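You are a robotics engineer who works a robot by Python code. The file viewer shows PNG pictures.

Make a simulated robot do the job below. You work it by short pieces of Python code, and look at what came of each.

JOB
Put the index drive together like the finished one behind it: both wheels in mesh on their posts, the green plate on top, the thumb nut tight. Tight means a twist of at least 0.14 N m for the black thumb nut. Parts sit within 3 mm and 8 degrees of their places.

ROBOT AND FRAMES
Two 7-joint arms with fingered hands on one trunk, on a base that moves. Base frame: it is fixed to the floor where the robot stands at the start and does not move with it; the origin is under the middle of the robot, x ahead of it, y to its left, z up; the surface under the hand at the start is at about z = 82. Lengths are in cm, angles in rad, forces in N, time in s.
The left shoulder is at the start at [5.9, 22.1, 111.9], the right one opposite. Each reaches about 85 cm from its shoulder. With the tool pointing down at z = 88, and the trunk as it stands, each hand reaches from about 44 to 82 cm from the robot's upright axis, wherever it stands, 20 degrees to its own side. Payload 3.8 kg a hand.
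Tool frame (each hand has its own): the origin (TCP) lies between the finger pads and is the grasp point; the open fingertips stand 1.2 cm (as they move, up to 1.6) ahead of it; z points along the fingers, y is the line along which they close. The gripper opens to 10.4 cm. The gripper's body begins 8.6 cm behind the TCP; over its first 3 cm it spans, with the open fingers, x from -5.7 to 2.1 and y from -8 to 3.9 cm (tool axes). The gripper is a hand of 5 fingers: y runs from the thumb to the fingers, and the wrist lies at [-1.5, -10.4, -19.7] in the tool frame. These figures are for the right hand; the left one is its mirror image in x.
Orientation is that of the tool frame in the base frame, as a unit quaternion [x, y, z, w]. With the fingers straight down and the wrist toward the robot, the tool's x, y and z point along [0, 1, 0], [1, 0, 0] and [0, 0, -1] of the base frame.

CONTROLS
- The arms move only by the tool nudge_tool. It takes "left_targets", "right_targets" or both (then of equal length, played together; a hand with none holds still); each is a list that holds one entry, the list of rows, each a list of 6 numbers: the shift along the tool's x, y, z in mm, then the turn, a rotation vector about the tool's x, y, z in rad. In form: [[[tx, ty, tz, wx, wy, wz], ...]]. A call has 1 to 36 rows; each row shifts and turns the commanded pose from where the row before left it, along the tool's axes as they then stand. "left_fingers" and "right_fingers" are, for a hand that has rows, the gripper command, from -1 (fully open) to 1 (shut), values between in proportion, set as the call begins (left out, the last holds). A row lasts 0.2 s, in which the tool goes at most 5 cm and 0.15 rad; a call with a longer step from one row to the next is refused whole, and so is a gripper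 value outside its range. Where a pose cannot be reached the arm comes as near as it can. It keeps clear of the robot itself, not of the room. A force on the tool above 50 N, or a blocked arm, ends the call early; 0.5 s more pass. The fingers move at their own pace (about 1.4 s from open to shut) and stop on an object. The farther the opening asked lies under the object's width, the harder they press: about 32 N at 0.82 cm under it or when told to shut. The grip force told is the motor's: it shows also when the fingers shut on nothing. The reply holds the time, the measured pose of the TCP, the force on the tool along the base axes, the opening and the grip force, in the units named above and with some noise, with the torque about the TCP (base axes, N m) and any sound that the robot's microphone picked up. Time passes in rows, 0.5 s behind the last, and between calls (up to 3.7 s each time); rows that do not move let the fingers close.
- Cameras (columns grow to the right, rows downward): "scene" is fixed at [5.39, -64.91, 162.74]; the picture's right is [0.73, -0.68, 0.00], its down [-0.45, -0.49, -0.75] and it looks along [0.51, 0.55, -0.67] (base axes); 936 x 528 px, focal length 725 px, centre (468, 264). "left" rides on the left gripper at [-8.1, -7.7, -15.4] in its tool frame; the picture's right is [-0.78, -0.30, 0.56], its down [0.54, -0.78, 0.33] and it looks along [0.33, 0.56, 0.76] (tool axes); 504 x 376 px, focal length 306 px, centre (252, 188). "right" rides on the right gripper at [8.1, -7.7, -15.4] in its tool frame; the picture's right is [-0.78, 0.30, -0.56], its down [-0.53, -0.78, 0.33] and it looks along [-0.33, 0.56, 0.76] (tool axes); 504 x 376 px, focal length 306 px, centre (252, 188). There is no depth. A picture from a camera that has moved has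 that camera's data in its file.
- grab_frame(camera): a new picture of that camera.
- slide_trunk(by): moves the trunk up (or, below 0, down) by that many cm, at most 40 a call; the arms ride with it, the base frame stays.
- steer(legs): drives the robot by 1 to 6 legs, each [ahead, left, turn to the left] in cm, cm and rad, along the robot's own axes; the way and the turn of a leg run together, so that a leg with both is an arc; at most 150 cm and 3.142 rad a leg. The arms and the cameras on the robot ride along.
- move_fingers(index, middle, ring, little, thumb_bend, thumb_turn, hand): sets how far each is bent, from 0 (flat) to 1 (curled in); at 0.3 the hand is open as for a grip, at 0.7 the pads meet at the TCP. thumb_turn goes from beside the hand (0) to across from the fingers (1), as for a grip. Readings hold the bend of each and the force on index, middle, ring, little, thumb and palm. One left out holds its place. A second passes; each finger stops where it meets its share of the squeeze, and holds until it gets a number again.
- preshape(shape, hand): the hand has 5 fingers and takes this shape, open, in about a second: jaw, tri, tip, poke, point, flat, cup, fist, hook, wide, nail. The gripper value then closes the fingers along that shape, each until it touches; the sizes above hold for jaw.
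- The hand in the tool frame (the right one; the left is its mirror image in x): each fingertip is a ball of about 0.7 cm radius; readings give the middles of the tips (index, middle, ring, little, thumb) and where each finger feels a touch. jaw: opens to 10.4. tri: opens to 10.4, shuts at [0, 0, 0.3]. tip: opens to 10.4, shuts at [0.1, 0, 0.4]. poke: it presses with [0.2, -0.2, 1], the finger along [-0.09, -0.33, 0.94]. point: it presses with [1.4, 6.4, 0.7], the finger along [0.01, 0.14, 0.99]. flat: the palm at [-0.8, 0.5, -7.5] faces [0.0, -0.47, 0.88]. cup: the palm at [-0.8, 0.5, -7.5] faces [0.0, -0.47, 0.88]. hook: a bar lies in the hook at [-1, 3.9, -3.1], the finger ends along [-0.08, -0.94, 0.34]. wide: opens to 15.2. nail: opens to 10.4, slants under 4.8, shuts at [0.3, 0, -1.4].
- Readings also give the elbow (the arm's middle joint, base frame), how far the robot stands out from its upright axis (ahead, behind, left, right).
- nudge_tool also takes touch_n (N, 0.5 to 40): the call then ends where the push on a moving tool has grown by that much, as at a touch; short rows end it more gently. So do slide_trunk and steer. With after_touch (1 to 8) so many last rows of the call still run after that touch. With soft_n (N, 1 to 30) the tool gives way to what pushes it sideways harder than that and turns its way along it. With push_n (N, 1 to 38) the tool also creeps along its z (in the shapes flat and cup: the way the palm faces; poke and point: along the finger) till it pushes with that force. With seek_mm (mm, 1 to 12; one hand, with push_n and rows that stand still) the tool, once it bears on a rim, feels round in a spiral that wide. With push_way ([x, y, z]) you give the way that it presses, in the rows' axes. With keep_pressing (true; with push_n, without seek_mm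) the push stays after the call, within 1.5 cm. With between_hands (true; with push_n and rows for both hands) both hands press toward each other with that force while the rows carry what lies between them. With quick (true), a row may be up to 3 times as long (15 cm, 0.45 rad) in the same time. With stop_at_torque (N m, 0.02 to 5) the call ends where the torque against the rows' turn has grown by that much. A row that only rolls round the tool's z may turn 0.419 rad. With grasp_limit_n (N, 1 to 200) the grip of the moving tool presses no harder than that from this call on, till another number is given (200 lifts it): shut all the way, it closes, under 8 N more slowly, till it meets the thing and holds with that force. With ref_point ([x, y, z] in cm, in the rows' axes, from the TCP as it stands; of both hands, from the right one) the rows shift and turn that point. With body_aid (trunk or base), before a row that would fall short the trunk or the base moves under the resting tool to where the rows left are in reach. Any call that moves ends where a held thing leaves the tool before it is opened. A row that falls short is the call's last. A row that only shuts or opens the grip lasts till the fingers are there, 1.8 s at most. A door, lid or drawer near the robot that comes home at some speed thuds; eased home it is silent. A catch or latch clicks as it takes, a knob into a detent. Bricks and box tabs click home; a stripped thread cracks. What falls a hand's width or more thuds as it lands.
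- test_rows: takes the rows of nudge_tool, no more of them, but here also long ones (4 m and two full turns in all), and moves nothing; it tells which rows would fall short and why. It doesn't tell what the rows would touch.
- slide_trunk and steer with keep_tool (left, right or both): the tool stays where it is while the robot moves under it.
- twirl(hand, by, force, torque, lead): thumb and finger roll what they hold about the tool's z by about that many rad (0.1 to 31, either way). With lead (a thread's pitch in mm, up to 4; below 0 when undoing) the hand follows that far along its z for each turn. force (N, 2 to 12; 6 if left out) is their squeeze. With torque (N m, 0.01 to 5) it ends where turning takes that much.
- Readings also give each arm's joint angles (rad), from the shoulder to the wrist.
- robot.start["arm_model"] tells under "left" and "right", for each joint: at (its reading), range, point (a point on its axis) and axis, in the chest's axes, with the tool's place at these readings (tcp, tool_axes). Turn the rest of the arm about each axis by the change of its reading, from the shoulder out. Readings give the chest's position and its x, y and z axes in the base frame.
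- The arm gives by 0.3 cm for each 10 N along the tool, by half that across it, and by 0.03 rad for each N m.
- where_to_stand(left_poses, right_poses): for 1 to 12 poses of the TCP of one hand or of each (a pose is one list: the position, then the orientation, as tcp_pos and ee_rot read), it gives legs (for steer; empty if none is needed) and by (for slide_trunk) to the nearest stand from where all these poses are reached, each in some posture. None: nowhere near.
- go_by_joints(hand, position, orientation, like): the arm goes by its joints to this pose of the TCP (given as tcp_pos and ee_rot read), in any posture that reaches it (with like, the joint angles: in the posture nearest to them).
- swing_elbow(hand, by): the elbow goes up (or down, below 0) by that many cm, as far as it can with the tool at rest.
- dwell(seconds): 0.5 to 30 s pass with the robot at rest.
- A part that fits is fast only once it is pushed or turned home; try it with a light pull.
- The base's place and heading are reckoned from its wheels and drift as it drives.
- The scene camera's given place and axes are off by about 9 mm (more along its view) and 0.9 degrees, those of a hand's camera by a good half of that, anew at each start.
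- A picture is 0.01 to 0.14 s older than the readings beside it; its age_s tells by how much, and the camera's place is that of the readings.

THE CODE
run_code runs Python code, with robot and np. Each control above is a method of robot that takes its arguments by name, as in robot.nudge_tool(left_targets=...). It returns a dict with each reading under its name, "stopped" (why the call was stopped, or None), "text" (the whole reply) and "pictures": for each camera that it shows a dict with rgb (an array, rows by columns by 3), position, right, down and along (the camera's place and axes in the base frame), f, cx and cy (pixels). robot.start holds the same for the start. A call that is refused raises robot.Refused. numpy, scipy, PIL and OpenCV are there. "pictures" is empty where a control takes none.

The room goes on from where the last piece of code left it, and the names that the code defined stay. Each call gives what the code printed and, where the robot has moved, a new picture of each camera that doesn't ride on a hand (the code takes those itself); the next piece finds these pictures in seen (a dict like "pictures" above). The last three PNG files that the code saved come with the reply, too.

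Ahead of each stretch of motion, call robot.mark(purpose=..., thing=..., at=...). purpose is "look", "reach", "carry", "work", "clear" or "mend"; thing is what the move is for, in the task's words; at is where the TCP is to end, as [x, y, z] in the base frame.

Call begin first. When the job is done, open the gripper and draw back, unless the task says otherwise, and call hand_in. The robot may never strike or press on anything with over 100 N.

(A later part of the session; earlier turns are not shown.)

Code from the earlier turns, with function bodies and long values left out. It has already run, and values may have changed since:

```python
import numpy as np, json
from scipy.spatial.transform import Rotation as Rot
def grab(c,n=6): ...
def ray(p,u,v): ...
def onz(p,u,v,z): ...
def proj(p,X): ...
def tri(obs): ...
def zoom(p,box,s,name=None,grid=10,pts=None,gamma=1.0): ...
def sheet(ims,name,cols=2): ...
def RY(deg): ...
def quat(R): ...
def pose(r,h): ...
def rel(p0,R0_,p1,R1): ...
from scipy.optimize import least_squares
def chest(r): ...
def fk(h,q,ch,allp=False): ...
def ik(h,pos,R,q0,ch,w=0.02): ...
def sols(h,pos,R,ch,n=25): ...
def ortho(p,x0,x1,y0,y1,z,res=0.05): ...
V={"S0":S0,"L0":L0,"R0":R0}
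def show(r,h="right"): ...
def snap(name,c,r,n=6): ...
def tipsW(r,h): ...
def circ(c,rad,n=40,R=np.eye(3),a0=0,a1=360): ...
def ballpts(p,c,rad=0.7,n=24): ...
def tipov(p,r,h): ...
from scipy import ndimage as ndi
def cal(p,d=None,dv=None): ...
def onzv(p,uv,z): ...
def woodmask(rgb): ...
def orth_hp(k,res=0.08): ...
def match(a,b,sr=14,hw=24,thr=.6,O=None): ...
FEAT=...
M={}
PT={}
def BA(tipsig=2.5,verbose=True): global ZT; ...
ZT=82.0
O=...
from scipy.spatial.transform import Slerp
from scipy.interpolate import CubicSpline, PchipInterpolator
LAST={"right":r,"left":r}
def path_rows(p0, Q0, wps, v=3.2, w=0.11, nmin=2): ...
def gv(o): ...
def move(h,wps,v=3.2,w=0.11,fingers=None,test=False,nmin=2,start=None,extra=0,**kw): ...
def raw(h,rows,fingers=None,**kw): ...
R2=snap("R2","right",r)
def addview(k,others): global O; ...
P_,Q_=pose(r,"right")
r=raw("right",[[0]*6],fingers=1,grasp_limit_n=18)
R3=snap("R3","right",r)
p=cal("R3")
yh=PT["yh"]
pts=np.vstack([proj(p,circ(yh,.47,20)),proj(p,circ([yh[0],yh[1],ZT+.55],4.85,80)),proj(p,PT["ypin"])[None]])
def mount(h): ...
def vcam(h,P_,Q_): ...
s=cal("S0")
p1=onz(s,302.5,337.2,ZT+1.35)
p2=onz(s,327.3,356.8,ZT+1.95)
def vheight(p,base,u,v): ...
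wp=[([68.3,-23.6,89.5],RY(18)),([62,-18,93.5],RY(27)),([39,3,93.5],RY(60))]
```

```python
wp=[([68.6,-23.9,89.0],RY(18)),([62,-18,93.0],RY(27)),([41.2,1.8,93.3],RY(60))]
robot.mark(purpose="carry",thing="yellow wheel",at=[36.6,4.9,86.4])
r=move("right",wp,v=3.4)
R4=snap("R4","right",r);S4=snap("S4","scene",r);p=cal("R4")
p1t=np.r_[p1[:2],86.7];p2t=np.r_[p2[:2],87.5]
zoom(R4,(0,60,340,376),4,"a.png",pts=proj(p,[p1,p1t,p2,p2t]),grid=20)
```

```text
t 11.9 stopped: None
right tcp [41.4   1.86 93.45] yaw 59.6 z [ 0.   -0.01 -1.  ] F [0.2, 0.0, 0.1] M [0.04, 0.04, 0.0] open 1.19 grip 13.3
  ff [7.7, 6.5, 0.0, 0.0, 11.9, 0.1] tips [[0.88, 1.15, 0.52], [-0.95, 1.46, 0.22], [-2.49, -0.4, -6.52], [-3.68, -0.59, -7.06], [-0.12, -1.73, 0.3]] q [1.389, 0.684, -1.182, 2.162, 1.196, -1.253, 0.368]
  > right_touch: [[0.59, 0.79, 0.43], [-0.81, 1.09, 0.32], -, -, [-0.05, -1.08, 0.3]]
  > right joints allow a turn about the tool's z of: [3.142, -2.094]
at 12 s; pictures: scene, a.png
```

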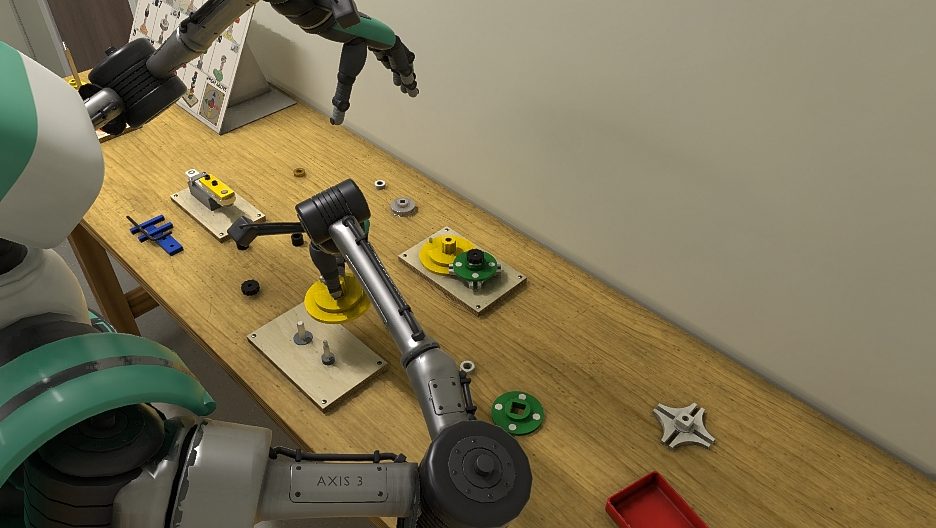

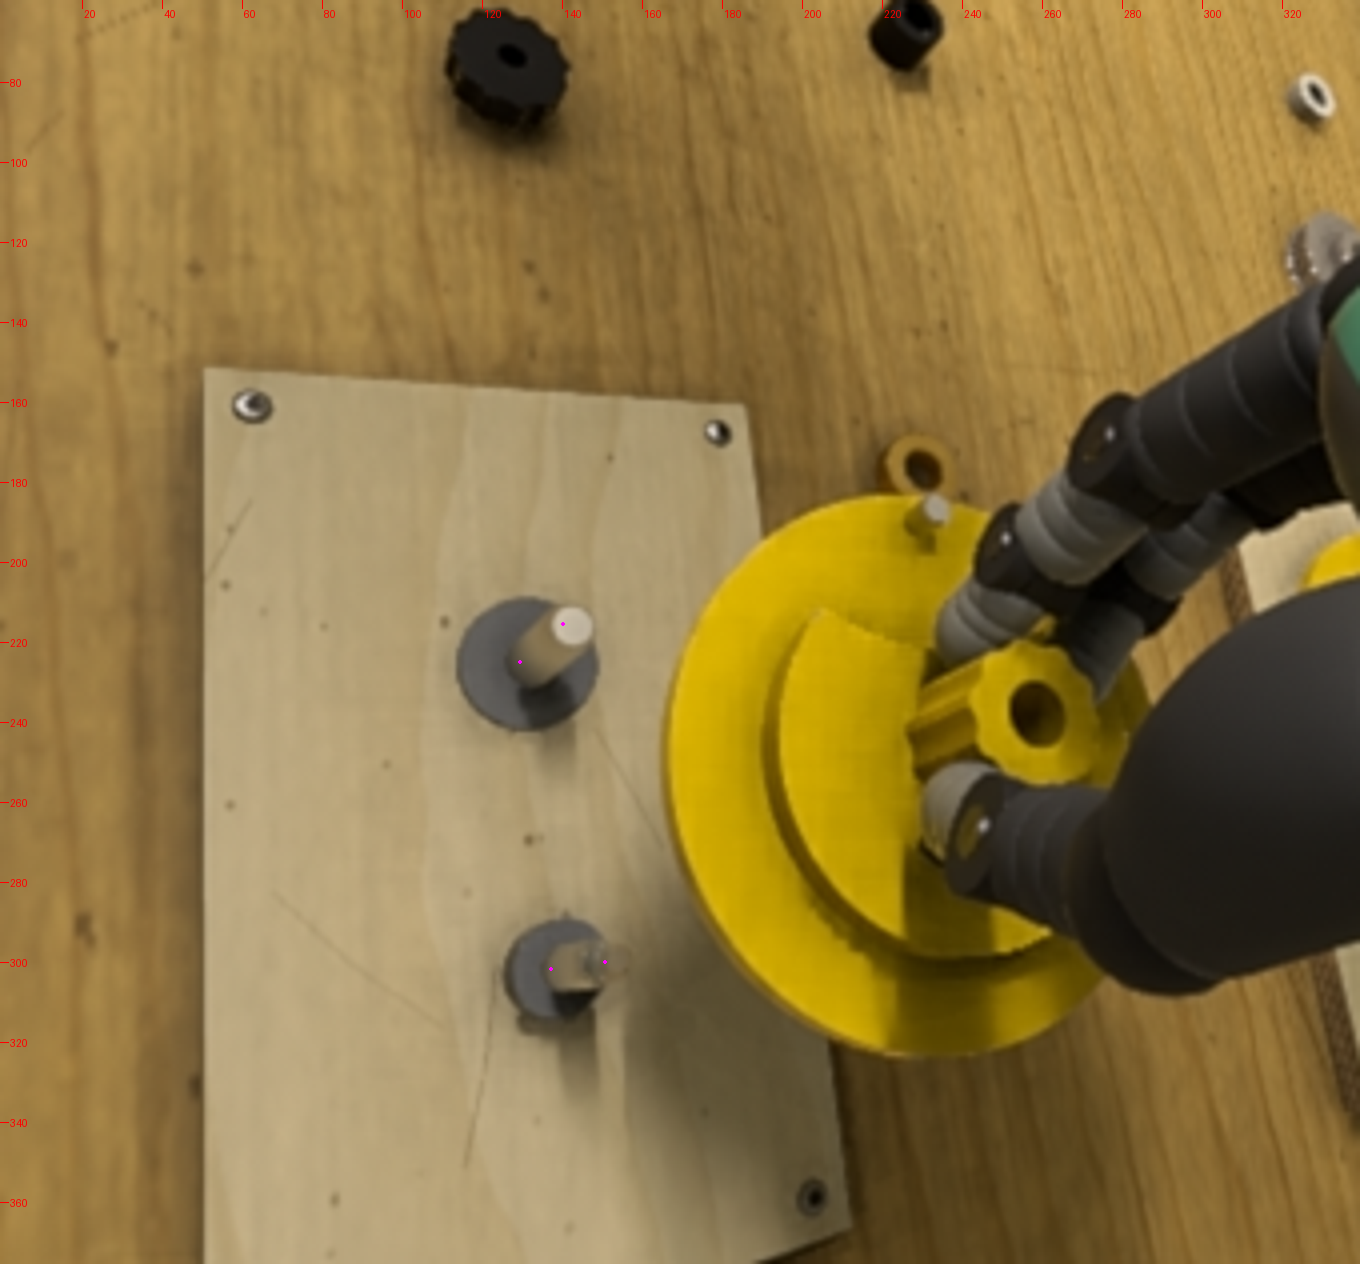

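```python
sheet([zoom(R4,(105,200,165,250),13),zoom(R4,(115,280,175,325),13,gamma=.8),zoom(R4,(100,52,160,102),13,gamma=.4),zoom(R4,(215,175,285,262),9)],"a.png")
sheet([zoom(S4,(295,265,380,372),9),zoom(R4,(50,150,75,172),14),zoom(R4,(167,156,192,178),14),zoom(R4,(190,348,215,370),14)],"b.png")
```

```text
at 12 s; pictures: a.png, b.png
```

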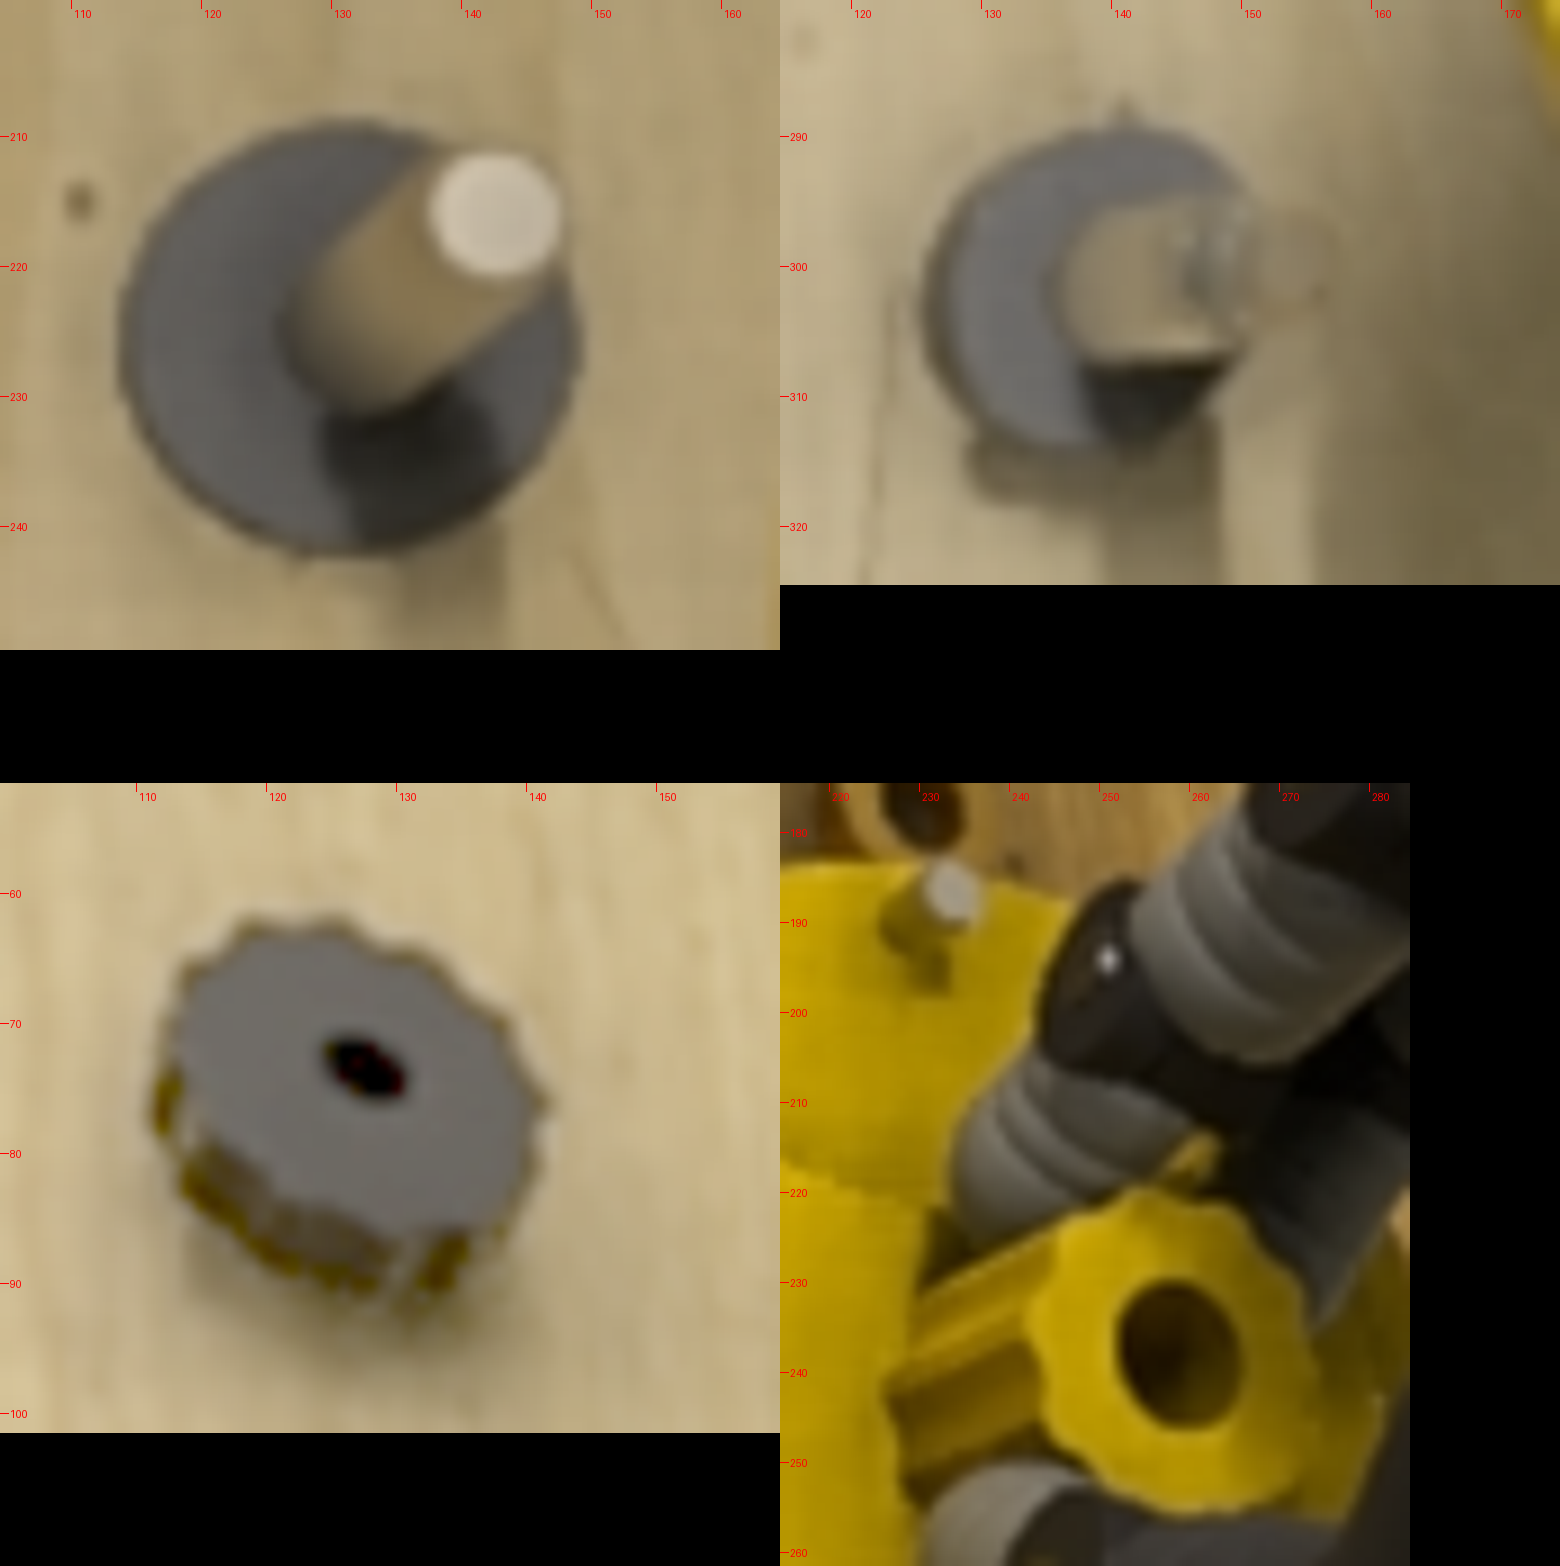

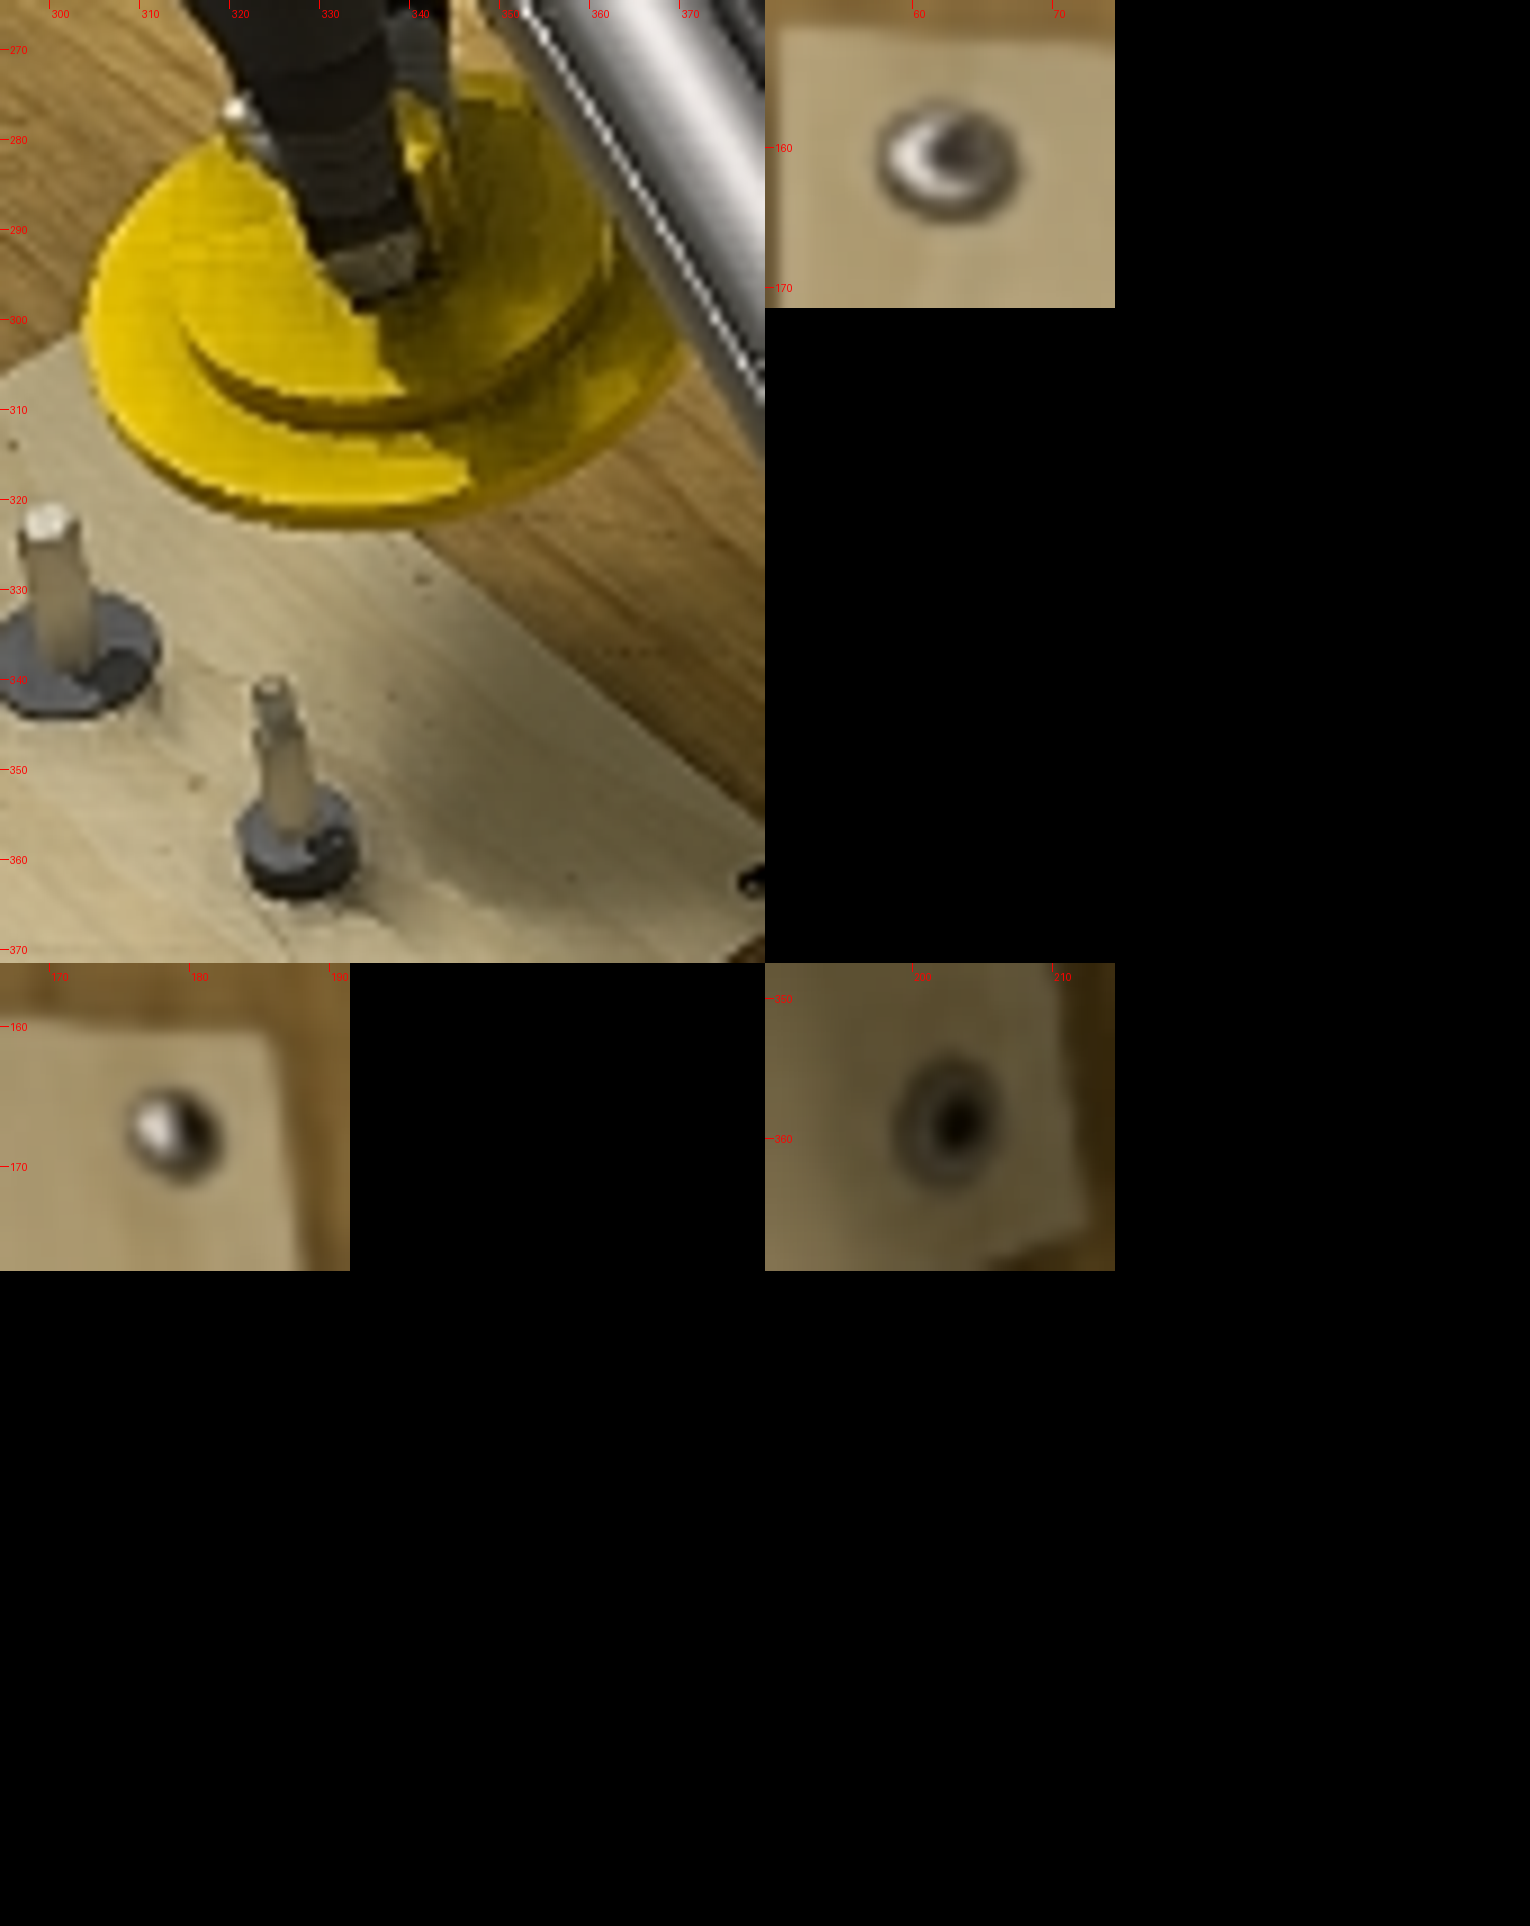

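```python
FEAT.update({"p1t":[("R4",142.5,215.9),("S0",299.5,322.4)],"p1b":[("R4",131.7,225.3),("S0",302.6,337.2)],"p2t":[("R4",152.4,299.9),("S0",324.4,340.8)],"p2b":[("R4",139.9,301.5),("S0",327.3,356.8)],
"nut":[("R4",127.1,74.3),("S0",249.6,285.4)],"s2":[("R4",62.5,161.2),("S0",253.2,335.3)],"s1":[("R4",179,167.8),("S0",307.3,302.6)],"s4":[("R4",202.4,358.9),("S0",378.9,362.3)],
"hpin":[("R4",233.6,186.5),("S4",320.5,276.6)]})
addview("R4",["S1","L0"]);BA()
for k in ["p1t","p1b","p2t","p2b","nut","s1","s2","s4","ms1","ms4","yh","ypin","hpin","sh","myh","mn"]: print(k,PT[k])
from scipy.spatial import ConvexHull
def sdist(poly,pts):
    h=ConvexHull(poly);return (pts@h.equations[:,:2].T+h.equations[:,2]).max(1)
def edges(img,poly,sr=4,step=3,sign=-1,thr=0):
    # subpixel edge points along the normals of a convex outline; img falls (sign -1) going outward
    h=poly[ConvexHull(poly).vertices];h=np.vstack([h,h[:1]]);L=np.r_[0,np.cumsum(np.linalg.norm(np.diff(h,axis=0),axis=1))]
    t=np.arange(0,L[-1],step);c=np.stack([np.interp(t,L,h[:,0]),np.interp(t,L,h[:,1])],1)
    T=np.roll(c,-1,0)-np.roll(c,1,0);N=np.stack([T[:,1],-T[:,0]],1);N/=np.linalg.norm(N,axis=1)[:,None]
    N*=np.sign(((c-c.mean(0))*N).sum(1))[:,None]
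    ss=np.arange(-sr,sr+.01,.1);out=[]
    for a,n in zip(c,N):
        v=ndi.map_coordinates(img,[a[1]+ss*n[1],a[0]+ss*n[0]],order=1,mode='nearest');g=sign*ndi.gaussian_filter1d(v,6,order=1)*10
        i=g.argmax()
        if 3<i<len(ss)-4 and g[i]>thr: out.append(a+n*ss[i])
    return np.array(out)
def yel(p):
    a=p["rgb"].astype(float)+8;return 1-a[...,2]/((a[...,0]+a[...,1])/2)
def cyl(c,R,rad,z0,z1,n=90): return np.vstack([circ(c+R[:,2]*z0,rad,n,R),circ(c+R[:,2]*z1,rad,n,R)])
# geometry on the table
E={}
c0=np.r_[PT["yh"][:2],ZT]
for k in ["R1","R2","S0","R0"]:
    p=cal(k);e=edges(yel(p),proj(p,cyl(c0,np.eye(3),4.85,0,.55)),thr=.04);E[k]=e
f=lambda x:np.concatenate([sdist(proj(cal(k),cyl(np.r_[x[:2],x[4]],np.eye(3),x[2],0,x[3])),E[k]) for k in E])
s=least_squares(f,[c0[0],c0[1],4.85,.55,ZT],loss="cauchy",f_scale=.4);print("disc",s.x,ZT,np.median(abs(s.fun)),{k:len(E[k]) for k in E})
YG=s.x.copy()
```

```text
{'S1': 91, 'L0': 13}
{'prior': (18, 1.05, 0.43), 'dv': (30, 0.84, 0.49), 'feat': (112, 0.22, 0.08), 'tips': (28, 0.49, 0.41), 'S1L0': (150, 0.14, 0.06), 'S0R0': (168, 0.11, 0.08), 'S0R1': (14, 0.17, 0.14), 'R0R1': (50, 0.13, 0.08), 'L0R1': (40, 0.09, 0.07), 'L0R0': (40, 0.09, 0.06), 'R0R2': (34, 0.11, 0.08), 'R1R2': (36, 0.11, 0.07), 'S0R2': (6, 0.17, 0.16), 'L0R2': (30, 0.14, 0.07), 'S1R4': (182, 0.33, 0.13), 'L0R4': (26, 0.47, 0.18), 'z': (1, 0.29, 0.29)}
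scene [-0.74  0.17  2.17] [ 0.25 -0.05 -0.99] sd [0.1  0.09 0.11]
left [ 0.85  0.04 -0.22] [0.12 0.03 0.48] sd [0.09 0.08 0.11]
right [-0.02  0.33 -0.5 ] [-0.08  0.12 -0.14] sd [0.06 0.05 0.11]
ZT 82.28820300495751 0.13321423192028595
tips [ 1.09  1.12  0.72  0.72  2.12  1.17  1.36  0.81  1.53  1.42 -0.49  0.13  0.11  0.6  -1.39  0.45  0.99  1.87  2.03  2.34  0.96  2.11  0.07  1.2
  0.09  1.3   0.35  0.35]
p1t [36.75  4.98 86.71]
p1b [36.76  4.99 83.62]
p2t [37.04 -0.98 87.53]
p2b [37.12 -0.97 84.23]
nut [36.51 19.71 83.65]
s1 [41.15 10.57 83.65]
s2 [31.69 10.08 83.53]
s4 [42.17 -6.04 83.54]
ms1 [68.59 10.2  83.61]
ms4 [69.6  -6.45 83.53]
yh [ 69.27 -24.47  85.96]
ypin [ 71.9  -21.19  83.77]
hpin [41.59  5.85 91.98]
sh [ 65.85 -40.36  84.28]
myh [64.2   4.59 87.34]
mn [64.55 -1.4  87.88]
disc [ 69.31 -24.59   4.83   0.22  82.44] 82.28820300495751 0.528099883125293 {'R1': 107, 'R2': 103, 'S0': 64, 'R0': 63}
at 12 s; pictures: none, as the robot has not moved
```

```python
def gray(p): return p["rgb"].astype(float)[...,:2].mean(2)
# disc outline from a finer start
for it in range(2):
    E={}
    for k in ["R1","R2"]:
        p=cal(k);E[k]=edges(yel(p),proj(p,cyl(np.r_[PT["yh"][:2],ZT],np.eye(3),4.85,0,.5)),sr=3,thr=.05)
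f=lambda x:np.r_[np.concatenate([sdist(proj(cal(k),cyl(np.r_[x[:2],ZT],np.eye(3),x[2],0,x[3])),E[k]) for k in E]),(x[:2]-PT["yh"][:2])/.01]
s=least_squares(f,[*PT["yh"][:2],4.85,.5],loss="cauchy",f_scale=.4);print("disc",s.x,np.median(abs(s.fun)));YR,YT=s.x[2:]
YH=PT["yh"][2]-ZT;d=PT["ypin"]-PT["yh"];YPR=np.hypot(*d[:2]);YPZ=PT["ypin"][2]-ZT;print(YH,YPR,YPZ)
def fit_yellow(views,feats,x):
    for it in range(3):
        R=Rot.from_rotvec(np.r_[x[3:5],0]).as_matrix()
        E={k:edges(yel(V[k]),proj(cal(k),cyl(x[:3],R,YR,0,YT)),sr=4 if it==0 else 2.5,thr=.05) for k in views}
        def f(x):
            R=Rot.from_rotvec(np.r_[x[3:5],0]).as_matrix();o=[sdist(proj(cal(k),cyl(x[:3],R,YR,0,YT)),E[k])/2 for k in views]
            for k,n,u,v in feats:
                X=x[:3]+R@({"hole":[0,0,YH],"pin":[YPR*np.cos(x[5]),YPR*np.sin(x[5]),YPZ]}[n]);o.append((proj(cal(k),X)-[u,v])*1.5)
            return np.concatenate(o)
        s=least_squares(f,x,loss="cauchy",f_scale=.4);x=s.x
    print("bottom",x[:3],"tilt deg",np.degrees(x[3:5]),"pin dir",np.degrees(x[5]),"res",np.median(abs(s.fun)),s.fun[-2*len(feats):]);return x,E
P_,Q_=pose(R4["r"],"right")
x0=np.r_[P_+Q_@[0,-.2,2.8],0,0,np.radians(90)]
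fe=[("R4","hole",258.9,238.1),("R4","pin",233.6,186.5),("S4","pin",320.5,276.6)]
xa,E=fit_yellow(["R4"],fe[:2],x0)
xy,E=fit_yellow(["R4","S4"],fe,x0)
print("in tool",Q_.T@(xy[:3]-P_),Q_.T@(xa[:3]-P_))
R=Rot.from_rotvec(np.r_[xy[3:5],0]).as_matrix()
sheet([zoom(R4,(155,170,295,335),6,pts=np.vstack([proj(cal("R4"),cyl(xy[:3],R,YR,0,YT,50)),proj(cal("R4"),circ(xy[:3]+R[:,2]*YH,.47,16,R))])),zoom(S4,(295,260,380,335),10,pts=proj(cal("S4"),cyl(xy[:3],R,YR,0,YT,50)))],"a.png")
```

```text
disc [ 69.47 -24.58   4.95   0.29] 0.3094927661738325
3.66734018143255 4.205480345042273 1.4859720771710272
bottom [42.03  1.78 90.16] tilt deg [-0.42 -2.49] pin dir 91.76634015731858 res 0.16364931101861657 [ 1.41 -0.   -0.    0.06]
bottom [41.87  1.69 90.54] tilt deg [-2.16  1.45] pin dir 93.22175472407801 res 0.262272256437015 [ 8.34 -2.46 -0.12 -1.05  0.27 -0.09]
in tool [-0.47  0.11  2.91] [-0.57  0.27  3.29]
at 12 s; pictures: a.png
```

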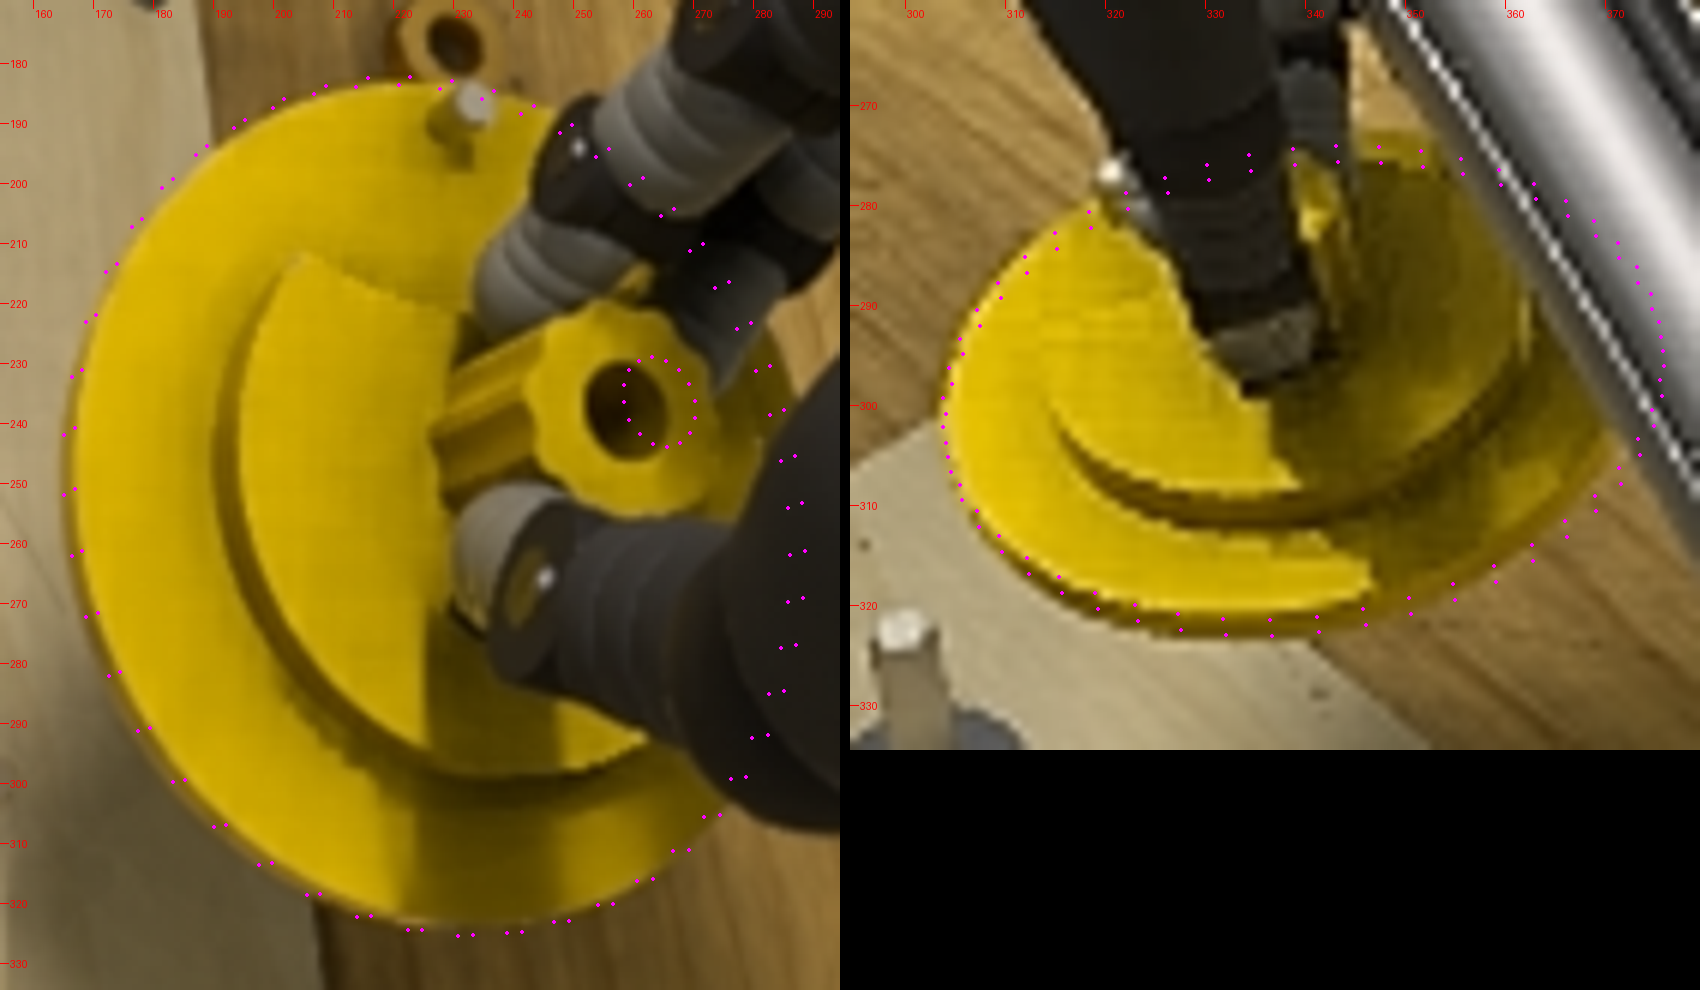

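```python
def yb(p):
    a=p["rgb"].astype(float);return np.log(np.clip((a[...,0]+a[...,1])/2-a[...,2],10,None)+30)
def cedges(img,p,c,R,rad,a0=0,a1=360,n=72,sr=2.5,sign=-1,thr=.02,sm=6):
    W=circ(c,rad,n,R,a0,a1);W2=circ(c,rad,n,R,a0+.5,a1+.5);uv=proj(p,W);T=proj(p,W2)-uv
    N=np.stack([T[:,1],-T[:,0]],1);N/=np.linalg.norm(N,axis=1)[:,None];N*=np.sign(((uv-proj(p,c))*N).sum(1))[:,None]
    ss=np.arange(-sr-2,sr+2.01,.1);out=[]
    for a,n_ in zip(uv,N):
        v=ndi.map_coordinates(img,[a[1]+ss*n_[1],a[0]+ss*n_[0]],order=3,mode='nearest',prefilter=False);g=(sign*ndi.gaussian_filter1d(v,sm,order=1)*10)[20:-20]
        i=g.argmax()
        if 1<i<len(g)-2 and g[i]>thr: out.append(a+n_*ss[20+i])
    return np.array(out).reshape(-1,2)
def cres(p,c,R,rad,e):
    if len(e)==0: return np.zeros(0)
    return sdist(proj(p,circ(c,rad,120,R)),e)
I3=np.eye(3)
g=np.array([*PT["yh"][:2],4.85,ZT+.55,3.3,ZT+1.3])
for it in range(3):
    E={k:(cedges(yb(V[k]),cal(k),np.r_[g[:2],g[3]],I3,g[2],sr=2.5-it*.5,thr=.05),cedges(yb(V[k]),cal(k),np.r_[g[:2],g[5]],I3,g[4],110,350,sr=2.5-it*.5,thr=.015)) for k in ["R0","R1","R2","S0"]}
    f=lambda g:np.concatenate([np.r_[cres(cal(k),np.r_[g[:2],g[3]],I3,g[2],E[k][0]),cres(cal(k),np.r_[g[:2],g[5]],I3,g[4],E[k][1])] for k in E])
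    s=least_squares(f,g,loss="cauchy",f_scale=.4);g=s.x
print(g,g[3]-ZT,g[5]-ZT,np.median(abs(s.fun)),PT["yh"])
sheet([zoom(V["R2"],(150,165,300,330),6,pts=np.vstack(E["R2"])),zoom(V["R2"],(150,165,300,330),6,pts=np.vstack([proj(cal("R2"),circ(np.r_[g[:2],g[3]],g[2],60)),proj(cal("R2"),circ(np.r_[g[:2],g[5]],g[4],60)),proj(cal("R2"),circ(PT["yh"],.47,20))]))],"a.png")
```

```text
[ 69.31 -24.5    4.81  82.87   3.33  83.68] 0.5819067175162758 1.3912733613455401 0.11136079328542081 [ 69.27 -24.47  85.96]
at 12 s; pictures: a.png
```

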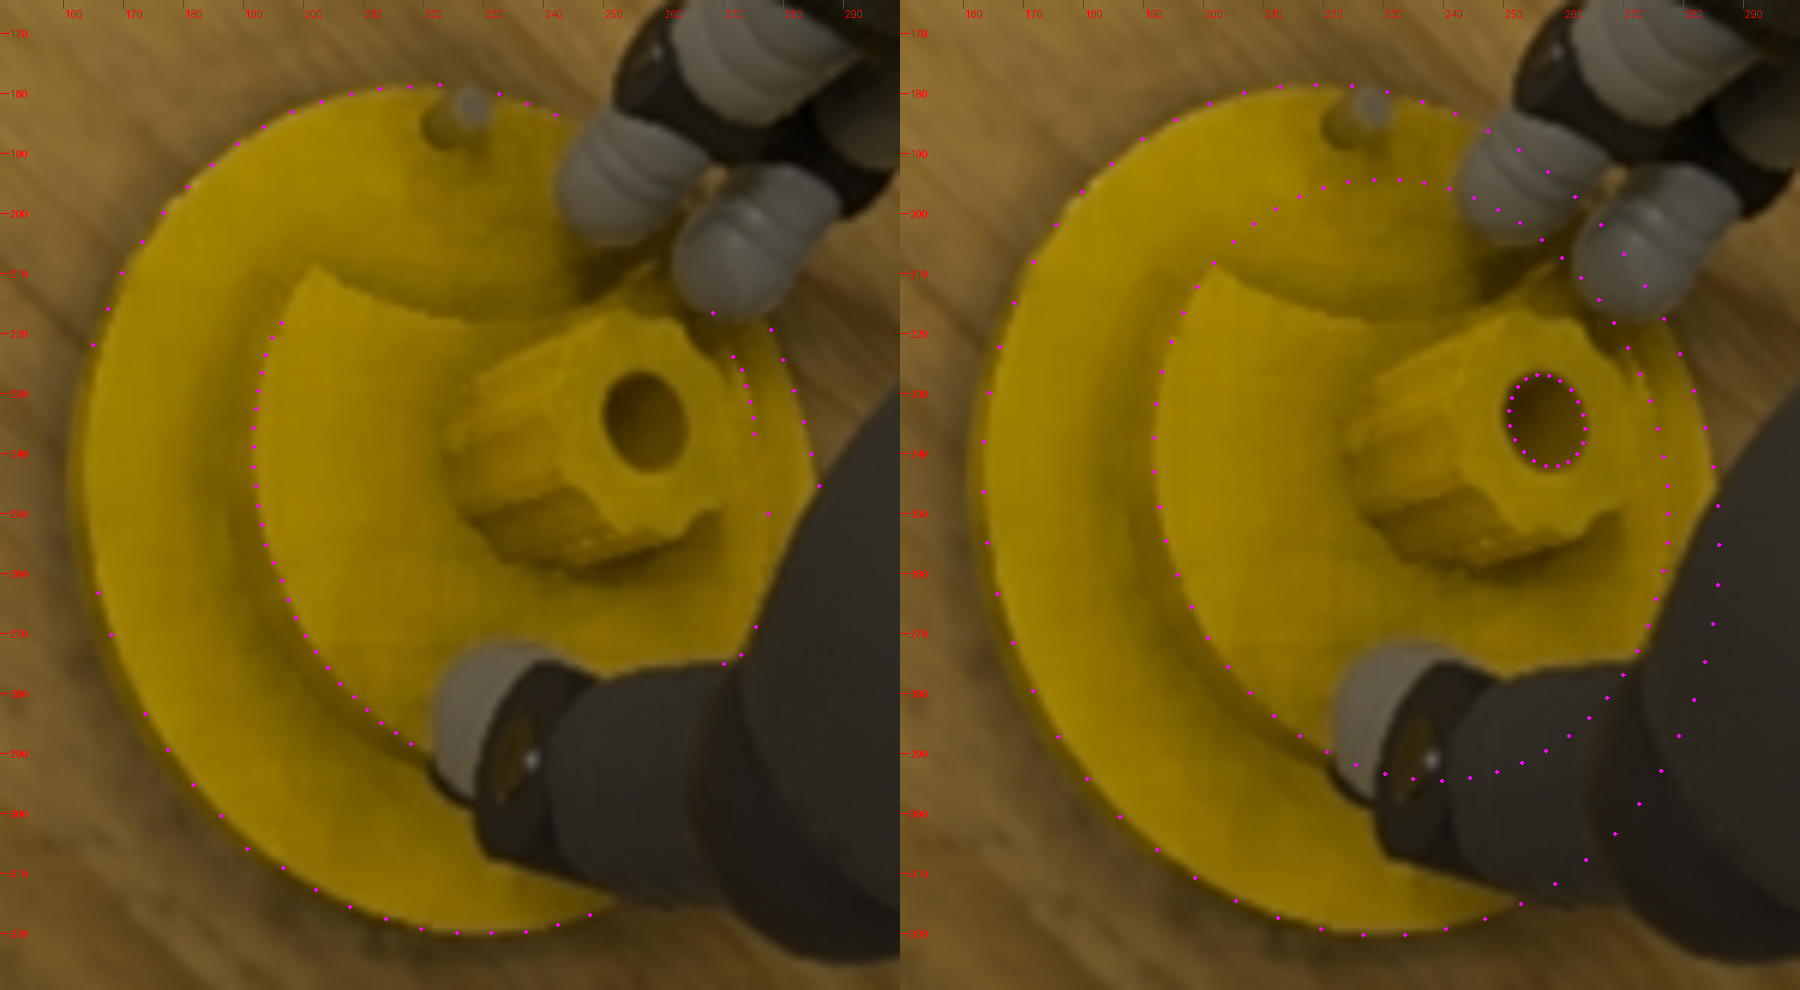

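```python
YG=g.copy();YR,YZ1,YL,YZ2=g[2],g[3]-ZT,g[4],g[5]-ZT
def fit_yellow(views,feats,x,w=2):
    def Rm(x): return Rot.from_rotvec(np.r_[x[3:5],0]).as_matrix()@Rot.from_euler('z',x[5]).as_matrix()
    def ff(x):
        R=Rm(x);return np.concatenate([(proj(cal(k),x[:3]+R@({"hole":[0,0,YH],"pin":[YPR,0,YPZ]}[n]))-[u,v])*w for k,n,u,v in feats])
    x=least_squares(lambda y:np.r_[ff(y),(y-x)*[1,1,1,60,60,1]*3],x).x
    for it in range(4):
        R=Rm(x);sr=[3,2,1.2,1.2][it]
        E={k:(cedges(gray(V[k])/100 if 0 else np.log(gray(V[k])+20),cal(k),x[:3]+R[:,2]*YZ1,R,YR,sr=sr,thr=.03),cedges(yb(V[k]),cal(k),x[:3]+R[:,2]*YZ2,R,YL,60,300,sr=sr,thr=.03)) for k in views}
        def f(x):
            R=Rm(x);return np.r_[np.concatenate([np.r_[cres(cal(k),x[:3]+R[:,2]*YZ1,R,YR,E[k][0]),cres(cal(k),x[:3]+R[:,2]*YZ2,R,YL,E[k][1])]/1.5 for k in views]),ff(x)]
        s=least_squares(f,x,loss="soft_l1",f_scale=.3);x=s.x
    print("bottom",x[:3],"tilt deg",np.degrees(x[3:5]),"pin dir",np.degrees(x[5]),"res",np.median(abs(s.fun)),ff(x)/w);return x,Rm(x),E
x0=np.r_[P_+Q_@[0,-.2,2.8],0,0,np.radians(90)]
xa,Ra,E=fit_yellow(["R4"],fe[:2],x0)
xy,R,E=fit_yellow(["R4","S4"],fe,x0)
print("in tool",Q_.T@(xy[:3]-P_),Q_.T@(xa[:3]-P_),"axis in tool",Q_.T@R[:,2],Q_.T@Ra[:,2])
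def yov(k,x,R): return proj(cal(k),np.vstack([circ(x[:3]+R[:,2]*YZ1,YR,50,R),circ(x[:3]+R[:,2]*YZ2,YL,40,R,55,305),circ(x[:3]+R[:,2]*YH,.47,16,R)]))
sheet([zoom(R4,(155,170,295,335),6,pts=yov("R4",xy,R)),zoom(S4,(295,260,380,335),10,pts=yov("S4",xy,R))],"a.png")
```

```text
bottom [41.8   1.64 90.5 ] tilt deg [-1.42 -3.72] pin dir 90.6577769039243 res 0.1392674064763355 [ 0.25  0.16 -0.01  0.04]
bottom [41.74  1.62 90.6 ] tilt deg [-1.72 -3.05] pin dir 90.69406934521996 res 0.1687185560893643 [ 0.91 -0.13 -0.04 -0.19  0.04 -0.07]
in tool [-0.39 -0.02  2.85] [-0.44  0.04  2.95] axis in tool [ 0.06 -0.01 -1.  ] [ 0.06 -0.02 -1.  ]
at 12 s; pictures: a.png
```

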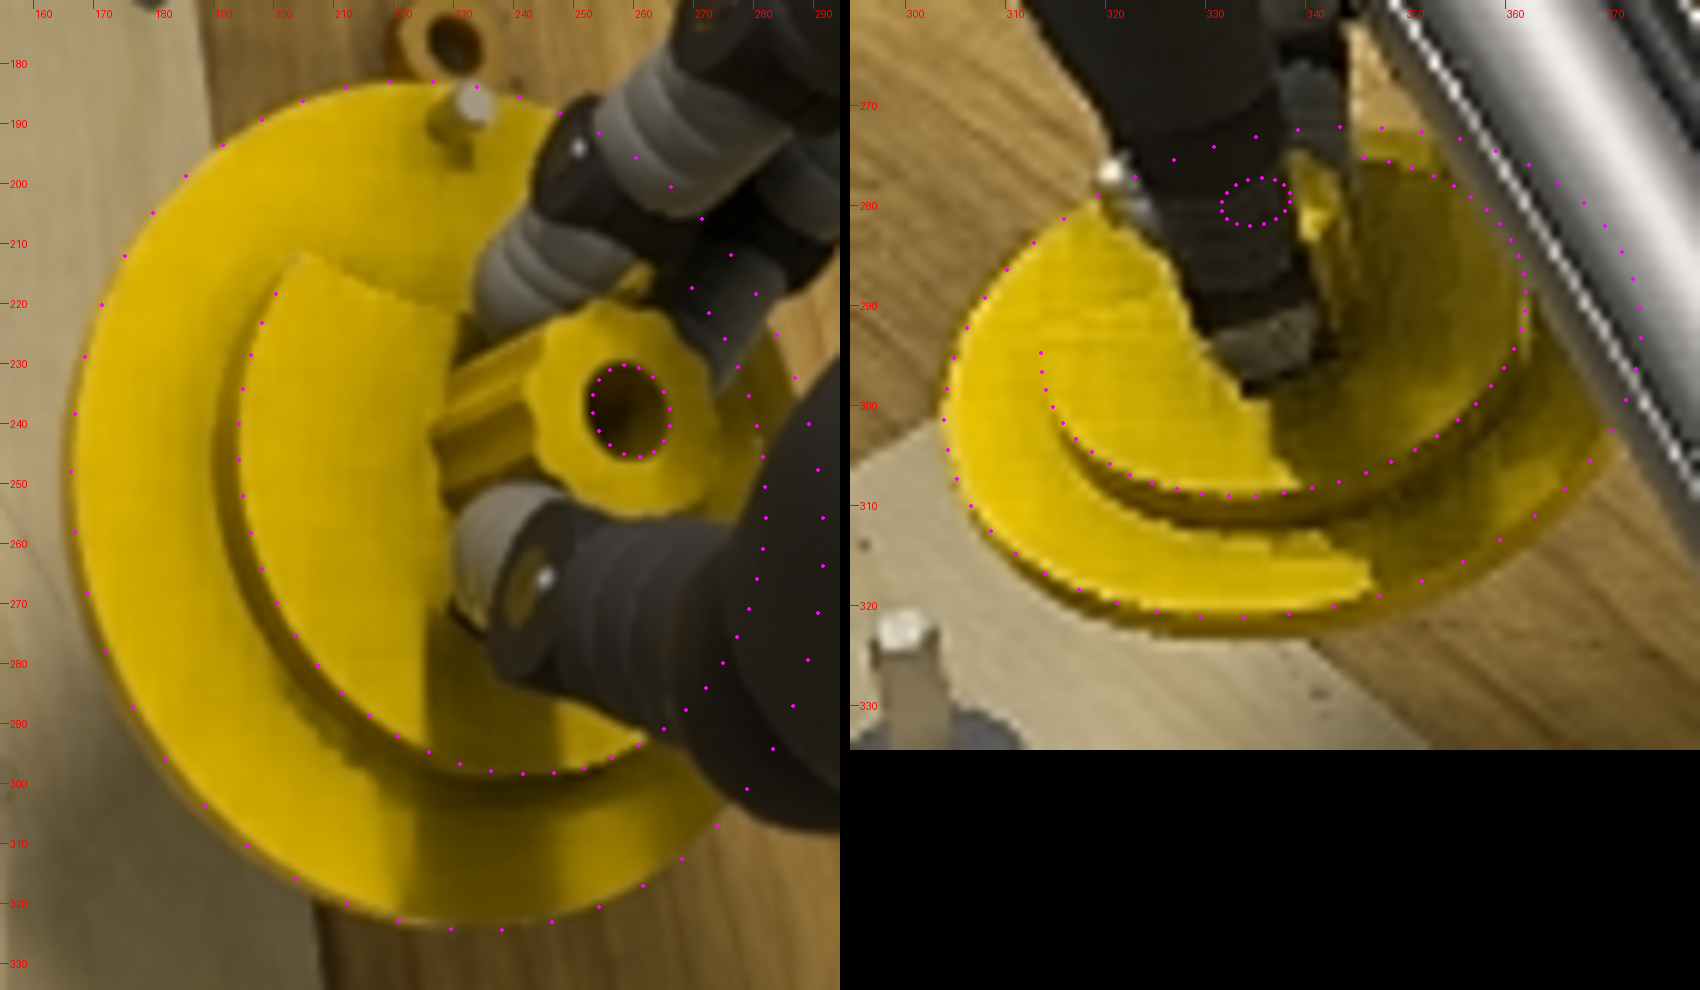

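```python
def Rz(d): return Rot.from_euler('z',d,degrees=True).as_matrix()
def inhand(r,h,c,R):
    P_,Q_=pose(r,h);return Q_.T@(c-P_),Q_.T@R
def toolfor(ih,c,R):
    Q_=R@ih[1].T;return np.array(c,float)-Q_@ih[0],Q_
IH=inhand(R4["r"],"right",xy[:3],R)
P1=(PT["p1t"][:2]+PT["p1b"][:2])/2;P2=(PT["p2t"][:2]+PT["p2b"][:2])/2
BY=np.degrees(np.arctan2(*(P1-P2)[::-1]));print(P1,P2,BY,np.linalg.norm(P1-P2))
wp=[toolfor(IH,[*(P1+[.8,-.6]),88.7],Rz(BY)),toolfor(IH,[*P1,87.3],Rz(BY))]
print(wp[-1][0],move("right",wp,test=True))
r=move("right",wp,v=1.8,extra=1)
R5=snap("R5","right",r);S5=snap("S5","scene",r)
P_,Q_=pose(r,"right");c=P_+Q_@IH[0];Rw=Q_@IH[1];print("wheel by kinematics",c,Rw[:,2])
sheet([zoom(R5,(155,170,295,335),6,pts=yov("R5",c,Rw)),zoom(S5,(260,280,345,360),10,pts=yov("S5",c,Rw))],"a.png")
```

```text
[36.76  4.99] [37.08 -0.98] 93.1214044037569 5.971482221970002
[36.57  5.13 90.16] ('every row is in reach', 3)
t 13.4 stopped: None
right tcp [36.41  5.27 89.95] yaw 62.0 z [-0.06  0.02 -1.  ] F [0.4, 0.0, -0.7] M [0.04, 0.01, 0.02] open 1.21 grip 13.0
  ff [8.0, 8.1, 0.0, 0.0, 12.3, 0.0] tips [[0.89, 1.16, 0.4], [-0.78, 1.48, 0.35], [-2.49, -0.4, -6.52], [-3.68, -0.59, -7.06], [-0.18, -1.73, 0.31]] q [1.304, 0.625, -1.25, 2.229, 1.096, -1.216, 0.463]
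  > right_touch: [[0.58, 0.81, 0.32], [-0.76, 1.06, 0.42], -, -, [-0.22, -1.09, 0.27]]
  > right joints allow a turn about the tool's z of: [2.443, -3.491]
wheel by kinematics [36.59  5.14 87.08] [ 0.   -0.01  1.  ]
at 13 s; pictures: scene, a.png
```

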